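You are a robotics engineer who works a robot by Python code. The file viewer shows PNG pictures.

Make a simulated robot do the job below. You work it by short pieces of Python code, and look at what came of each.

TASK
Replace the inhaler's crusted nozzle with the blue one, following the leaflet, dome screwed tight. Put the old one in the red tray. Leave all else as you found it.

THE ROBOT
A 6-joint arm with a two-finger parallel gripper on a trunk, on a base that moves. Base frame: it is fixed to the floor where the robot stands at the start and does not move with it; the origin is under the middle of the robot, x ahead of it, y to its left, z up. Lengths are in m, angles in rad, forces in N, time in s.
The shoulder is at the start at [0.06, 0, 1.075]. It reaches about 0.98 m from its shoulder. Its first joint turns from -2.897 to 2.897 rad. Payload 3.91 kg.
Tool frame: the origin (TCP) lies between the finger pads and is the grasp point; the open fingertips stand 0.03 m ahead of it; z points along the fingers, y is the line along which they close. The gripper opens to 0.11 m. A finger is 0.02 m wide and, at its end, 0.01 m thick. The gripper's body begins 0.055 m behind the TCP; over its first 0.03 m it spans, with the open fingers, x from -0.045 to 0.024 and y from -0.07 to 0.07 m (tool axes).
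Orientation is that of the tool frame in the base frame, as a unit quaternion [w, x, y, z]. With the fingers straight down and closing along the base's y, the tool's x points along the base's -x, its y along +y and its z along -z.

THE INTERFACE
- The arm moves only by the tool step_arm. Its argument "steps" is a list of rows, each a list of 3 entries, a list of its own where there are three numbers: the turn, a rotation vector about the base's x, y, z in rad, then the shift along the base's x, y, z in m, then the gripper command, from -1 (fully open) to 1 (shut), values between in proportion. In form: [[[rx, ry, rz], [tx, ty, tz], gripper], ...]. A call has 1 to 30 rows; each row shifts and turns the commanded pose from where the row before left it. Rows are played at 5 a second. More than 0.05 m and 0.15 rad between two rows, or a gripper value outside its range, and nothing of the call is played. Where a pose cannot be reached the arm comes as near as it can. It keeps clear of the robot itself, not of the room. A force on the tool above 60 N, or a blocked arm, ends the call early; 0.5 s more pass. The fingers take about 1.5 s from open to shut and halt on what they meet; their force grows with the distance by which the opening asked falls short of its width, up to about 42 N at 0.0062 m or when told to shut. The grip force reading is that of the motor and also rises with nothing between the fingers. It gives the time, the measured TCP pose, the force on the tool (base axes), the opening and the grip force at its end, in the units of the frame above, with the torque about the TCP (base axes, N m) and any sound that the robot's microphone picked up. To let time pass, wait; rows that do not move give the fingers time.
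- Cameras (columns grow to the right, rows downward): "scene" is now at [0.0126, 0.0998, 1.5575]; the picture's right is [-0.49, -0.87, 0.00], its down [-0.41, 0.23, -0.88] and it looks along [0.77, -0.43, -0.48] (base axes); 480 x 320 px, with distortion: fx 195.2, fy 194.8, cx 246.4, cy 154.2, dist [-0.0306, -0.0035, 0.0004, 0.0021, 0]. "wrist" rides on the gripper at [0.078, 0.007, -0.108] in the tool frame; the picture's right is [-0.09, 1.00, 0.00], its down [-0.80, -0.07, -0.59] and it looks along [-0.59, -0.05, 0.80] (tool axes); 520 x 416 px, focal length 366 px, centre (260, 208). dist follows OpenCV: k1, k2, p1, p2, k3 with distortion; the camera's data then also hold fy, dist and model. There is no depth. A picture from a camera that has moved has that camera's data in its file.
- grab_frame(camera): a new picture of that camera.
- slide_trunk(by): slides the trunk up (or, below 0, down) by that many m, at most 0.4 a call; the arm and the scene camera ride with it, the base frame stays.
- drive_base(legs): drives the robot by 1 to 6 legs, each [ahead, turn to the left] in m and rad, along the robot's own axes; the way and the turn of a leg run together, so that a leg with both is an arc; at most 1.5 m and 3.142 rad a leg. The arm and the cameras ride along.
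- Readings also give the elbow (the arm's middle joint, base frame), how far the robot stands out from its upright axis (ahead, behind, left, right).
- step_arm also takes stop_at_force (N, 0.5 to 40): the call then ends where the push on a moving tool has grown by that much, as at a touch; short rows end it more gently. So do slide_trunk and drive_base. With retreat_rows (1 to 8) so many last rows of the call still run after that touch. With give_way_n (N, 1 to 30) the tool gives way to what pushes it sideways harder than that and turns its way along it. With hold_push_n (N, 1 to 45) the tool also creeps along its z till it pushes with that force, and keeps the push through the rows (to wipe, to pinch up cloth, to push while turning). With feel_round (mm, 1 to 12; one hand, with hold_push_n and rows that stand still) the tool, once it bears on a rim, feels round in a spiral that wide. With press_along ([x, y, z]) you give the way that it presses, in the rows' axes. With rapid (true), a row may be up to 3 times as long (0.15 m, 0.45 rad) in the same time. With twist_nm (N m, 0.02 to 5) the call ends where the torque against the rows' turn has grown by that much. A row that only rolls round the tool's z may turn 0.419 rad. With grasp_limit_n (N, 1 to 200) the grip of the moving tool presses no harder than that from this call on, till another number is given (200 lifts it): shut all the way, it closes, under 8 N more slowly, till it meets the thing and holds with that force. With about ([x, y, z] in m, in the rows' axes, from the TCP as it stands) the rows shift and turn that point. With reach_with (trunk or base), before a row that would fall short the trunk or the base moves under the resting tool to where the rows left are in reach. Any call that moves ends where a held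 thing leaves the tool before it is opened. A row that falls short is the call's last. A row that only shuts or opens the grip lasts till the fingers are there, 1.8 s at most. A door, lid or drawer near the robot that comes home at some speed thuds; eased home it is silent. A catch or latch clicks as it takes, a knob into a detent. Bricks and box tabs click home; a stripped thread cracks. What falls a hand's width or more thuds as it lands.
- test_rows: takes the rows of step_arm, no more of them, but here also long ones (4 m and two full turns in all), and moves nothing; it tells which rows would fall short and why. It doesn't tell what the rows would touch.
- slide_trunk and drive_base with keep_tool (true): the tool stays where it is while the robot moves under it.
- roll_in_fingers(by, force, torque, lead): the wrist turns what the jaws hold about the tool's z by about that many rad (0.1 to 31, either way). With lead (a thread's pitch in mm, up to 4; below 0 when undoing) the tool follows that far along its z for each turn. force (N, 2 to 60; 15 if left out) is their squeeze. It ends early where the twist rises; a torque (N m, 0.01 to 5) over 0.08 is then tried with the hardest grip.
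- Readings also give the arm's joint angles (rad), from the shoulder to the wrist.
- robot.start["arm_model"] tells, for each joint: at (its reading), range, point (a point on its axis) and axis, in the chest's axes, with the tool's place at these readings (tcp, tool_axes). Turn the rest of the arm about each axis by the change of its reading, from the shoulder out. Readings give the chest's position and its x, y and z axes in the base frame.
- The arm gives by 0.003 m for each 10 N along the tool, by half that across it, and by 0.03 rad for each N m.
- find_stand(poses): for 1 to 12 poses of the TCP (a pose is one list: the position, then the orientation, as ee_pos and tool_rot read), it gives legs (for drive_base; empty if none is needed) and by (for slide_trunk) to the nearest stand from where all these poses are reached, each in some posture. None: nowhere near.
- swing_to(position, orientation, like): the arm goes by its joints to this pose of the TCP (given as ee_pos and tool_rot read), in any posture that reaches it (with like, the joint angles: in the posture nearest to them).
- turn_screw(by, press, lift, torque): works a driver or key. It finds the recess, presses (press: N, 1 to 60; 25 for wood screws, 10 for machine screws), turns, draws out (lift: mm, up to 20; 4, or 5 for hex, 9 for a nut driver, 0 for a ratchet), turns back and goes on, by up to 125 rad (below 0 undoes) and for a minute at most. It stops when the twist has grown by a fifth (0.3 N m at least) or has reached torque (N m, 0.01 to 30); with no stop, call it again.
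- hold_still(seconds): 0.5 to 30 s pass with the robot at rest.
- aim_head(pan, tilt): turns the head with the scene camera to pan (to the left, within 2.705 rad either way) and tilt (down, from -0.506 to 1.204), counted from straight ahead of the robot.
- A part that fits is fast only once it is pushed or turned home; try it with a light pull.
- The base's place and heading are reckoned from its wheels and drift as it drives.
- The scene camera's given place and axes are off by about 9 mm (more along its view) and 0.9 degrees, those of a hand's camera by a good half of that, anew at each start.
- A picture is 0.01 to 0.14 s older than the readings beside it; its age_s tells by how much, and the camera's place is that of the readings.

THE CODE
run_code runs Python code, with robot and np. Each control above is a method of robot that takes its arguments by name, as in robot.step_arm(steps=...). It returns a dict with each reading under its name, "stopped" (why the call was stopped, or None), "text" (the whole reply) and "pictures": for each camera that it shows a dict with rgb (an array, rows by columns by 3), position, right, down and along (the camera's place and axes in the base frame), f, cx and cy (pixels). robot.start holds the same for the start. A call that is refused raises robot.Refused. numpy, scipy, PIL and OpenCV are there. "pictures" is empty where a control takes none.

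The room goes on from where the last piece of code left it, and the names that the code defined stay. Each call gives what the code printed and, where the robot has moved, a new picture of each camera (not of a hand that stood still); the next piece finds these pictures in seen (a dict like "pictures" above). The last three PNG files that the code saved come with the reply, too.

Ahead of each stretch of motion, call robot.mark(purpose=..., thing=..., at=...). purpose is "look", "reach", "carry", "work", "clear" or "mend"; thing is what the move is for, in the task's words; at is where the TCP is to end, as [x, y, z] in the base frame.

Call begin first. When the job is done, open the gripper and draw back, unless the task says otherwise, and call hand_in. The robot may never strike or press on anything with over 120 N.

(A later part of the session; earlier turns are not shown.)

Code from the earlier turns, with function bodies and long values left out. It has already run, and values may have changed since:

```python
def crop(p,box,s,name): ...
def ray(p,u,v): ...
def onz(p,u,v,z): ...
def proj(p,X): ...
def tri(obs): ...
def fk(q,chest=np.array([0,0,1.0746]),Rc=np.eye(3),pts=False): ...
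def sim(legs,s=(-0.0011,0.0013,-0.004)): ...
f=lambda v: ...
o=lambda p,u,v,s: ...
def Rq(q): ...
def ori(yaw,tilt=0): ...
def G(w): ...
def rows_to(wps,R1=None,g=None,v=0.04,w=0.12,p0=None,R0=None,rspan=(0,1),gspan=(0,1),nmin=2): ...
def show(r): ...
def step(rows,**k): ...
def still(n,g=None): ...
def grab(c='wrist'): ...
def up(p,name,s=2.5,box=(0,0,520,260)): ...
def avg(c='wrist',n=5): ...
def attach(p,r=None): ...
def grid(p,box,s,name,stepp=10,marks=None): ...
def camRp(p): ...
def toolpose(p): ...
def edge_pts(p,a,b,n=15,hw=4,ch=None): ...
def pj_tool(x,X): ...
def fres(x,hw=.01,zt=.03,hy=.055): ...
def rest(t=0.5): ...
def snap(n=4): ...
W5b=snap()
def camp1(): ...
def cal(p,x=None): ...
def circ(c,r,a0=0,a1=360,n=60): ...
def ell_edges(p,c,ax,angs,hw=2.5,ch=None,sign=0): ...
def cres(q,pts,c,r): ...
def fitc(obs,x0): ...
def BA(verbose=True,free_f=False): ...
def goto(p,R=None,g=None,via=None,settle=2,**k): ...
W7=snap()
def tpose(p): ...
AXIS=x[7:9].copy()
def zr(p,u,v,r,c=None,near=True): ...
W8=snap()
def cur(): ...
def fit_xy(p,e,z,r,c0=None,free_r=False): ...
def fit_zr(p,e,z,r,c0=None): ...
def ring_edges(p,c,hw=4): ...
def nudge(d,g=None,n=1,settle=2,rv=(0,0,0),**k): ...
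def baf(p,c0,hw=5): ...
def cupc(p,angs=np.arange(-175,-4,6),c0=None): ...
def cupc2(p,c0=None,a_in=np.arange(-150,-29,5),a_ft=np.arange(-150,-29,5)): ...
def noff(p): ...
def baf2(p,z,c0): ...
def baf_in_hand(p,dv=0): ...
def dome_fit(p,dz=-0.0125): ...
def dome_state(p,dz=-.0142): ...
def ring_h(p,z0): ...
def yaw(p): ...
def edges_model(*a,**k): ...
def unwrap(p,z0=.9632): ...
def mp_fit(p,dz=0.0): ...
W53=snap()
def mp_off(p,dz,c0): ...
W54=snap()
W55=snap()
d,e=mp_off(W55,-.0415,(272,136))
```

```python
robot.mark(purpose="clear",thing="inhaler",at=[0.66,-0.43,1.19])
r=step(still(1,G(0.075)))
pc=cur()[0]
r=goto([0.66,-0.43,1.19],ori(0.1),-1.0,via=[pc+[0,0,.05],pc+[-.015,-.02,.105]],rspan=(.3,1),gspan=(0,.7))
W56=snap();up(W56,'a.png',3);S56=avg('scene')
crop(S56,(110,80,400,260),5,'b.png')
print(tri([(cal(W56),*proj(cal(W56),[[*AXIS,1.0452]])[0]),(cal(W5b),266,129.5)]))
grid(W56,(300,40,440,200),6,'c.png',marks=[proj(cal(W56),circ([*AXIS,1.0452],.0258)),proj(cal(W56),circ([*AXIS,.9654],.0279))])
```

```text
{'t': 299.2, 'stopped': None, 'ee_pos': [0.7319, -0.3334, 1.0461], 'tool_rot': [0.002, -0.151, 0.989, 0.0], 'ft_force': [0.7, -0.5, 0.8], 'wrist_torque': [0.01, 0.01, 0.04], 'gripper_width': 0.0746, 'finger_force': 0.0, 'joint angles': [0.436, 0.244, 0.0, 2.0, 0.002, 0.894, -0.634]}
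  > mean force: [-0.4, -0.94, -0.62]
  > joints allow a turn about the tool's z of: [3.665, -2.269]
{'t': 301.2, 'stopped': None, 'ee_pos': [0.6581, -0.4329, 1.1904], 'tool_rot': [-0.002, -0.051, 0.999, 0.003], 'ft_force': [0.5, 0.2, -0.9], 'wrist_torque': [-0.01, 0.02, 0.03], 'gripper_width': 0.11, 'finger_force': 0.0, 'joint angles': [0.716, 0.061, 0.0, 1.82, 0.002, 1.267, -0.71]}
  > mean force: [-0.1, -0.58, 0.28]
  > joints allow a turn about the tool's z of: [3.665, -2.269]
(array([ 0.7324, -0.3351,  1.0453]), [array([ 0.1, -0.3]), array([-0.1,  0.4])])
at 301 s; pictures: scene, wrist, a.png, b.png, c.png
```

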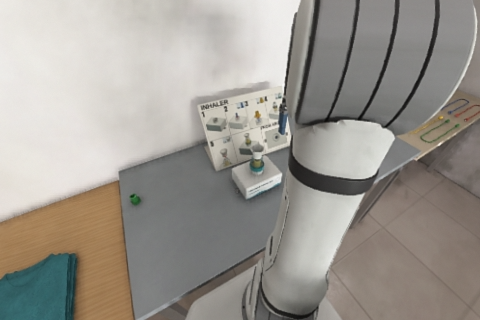

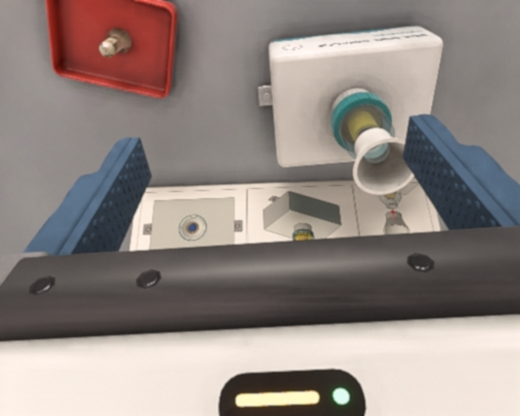

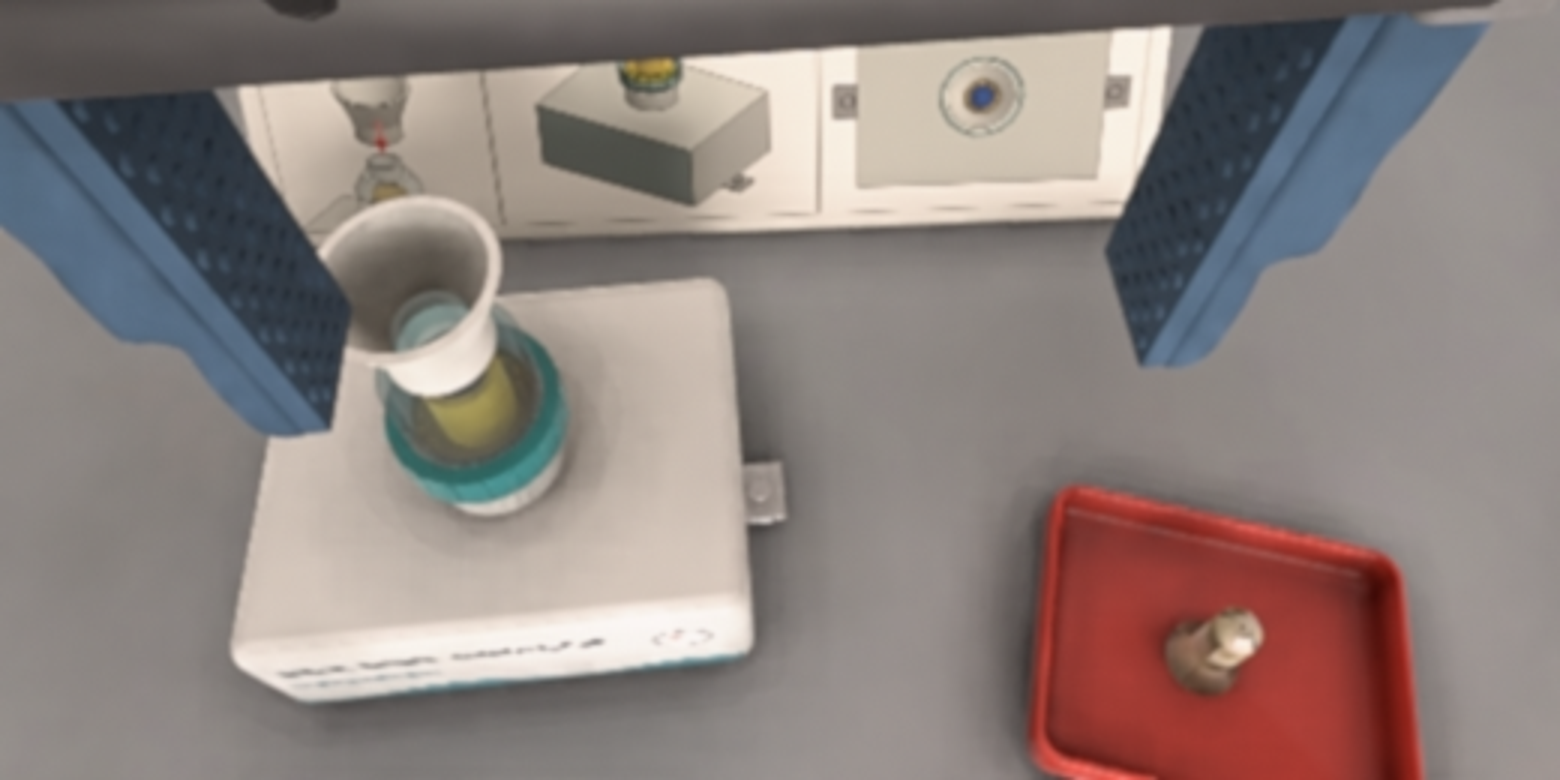

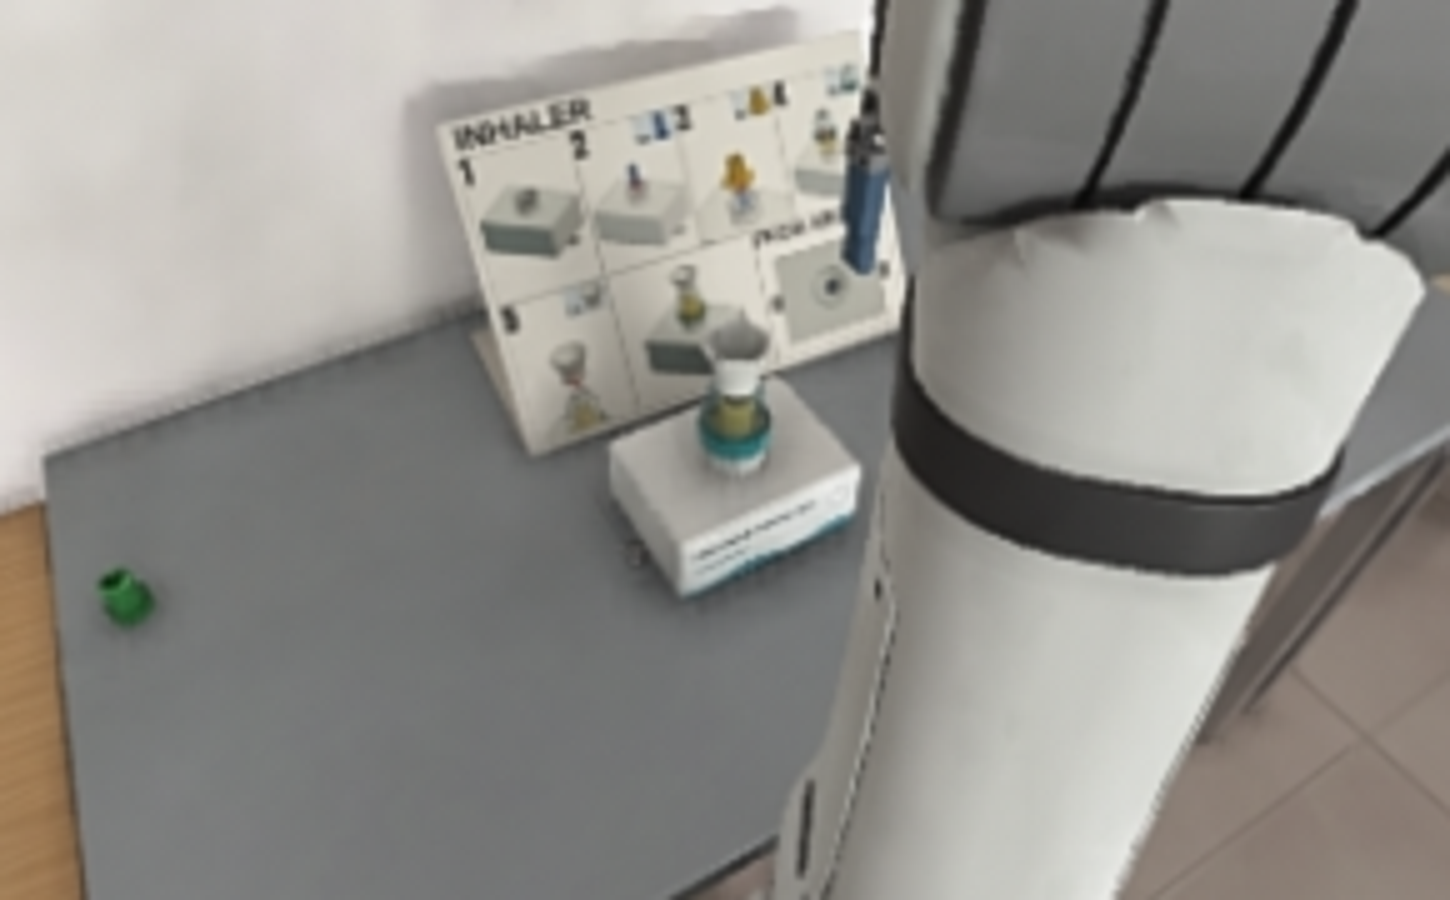

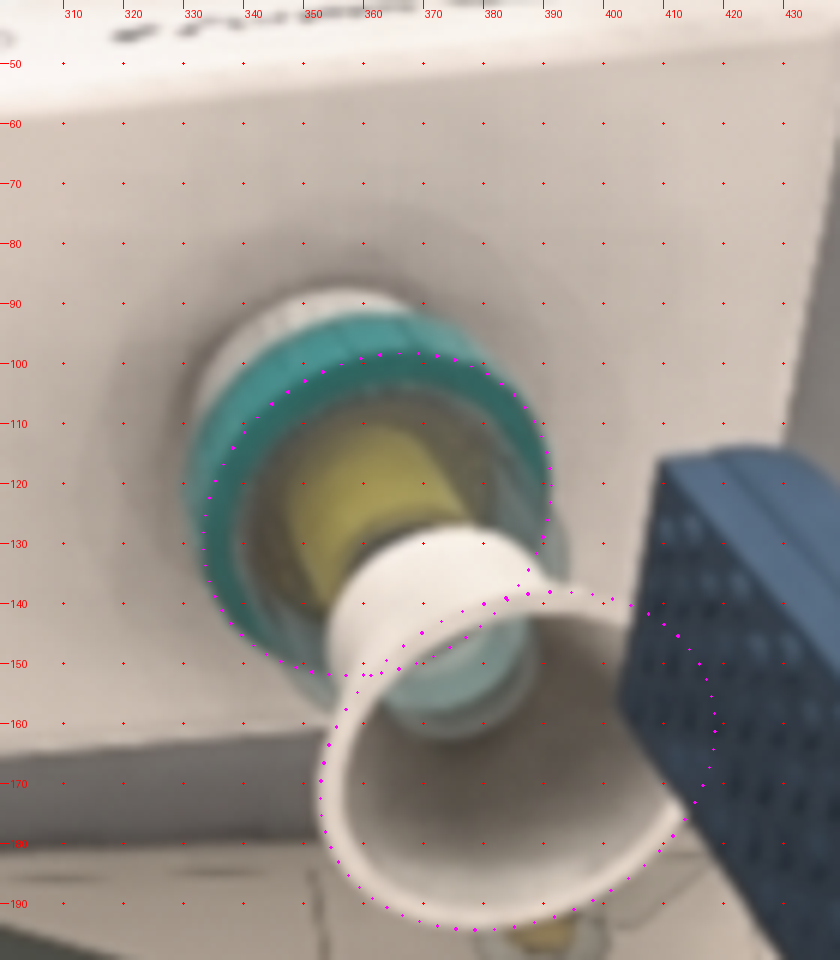

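Request:
hand_in()

```text
Handed in.
```

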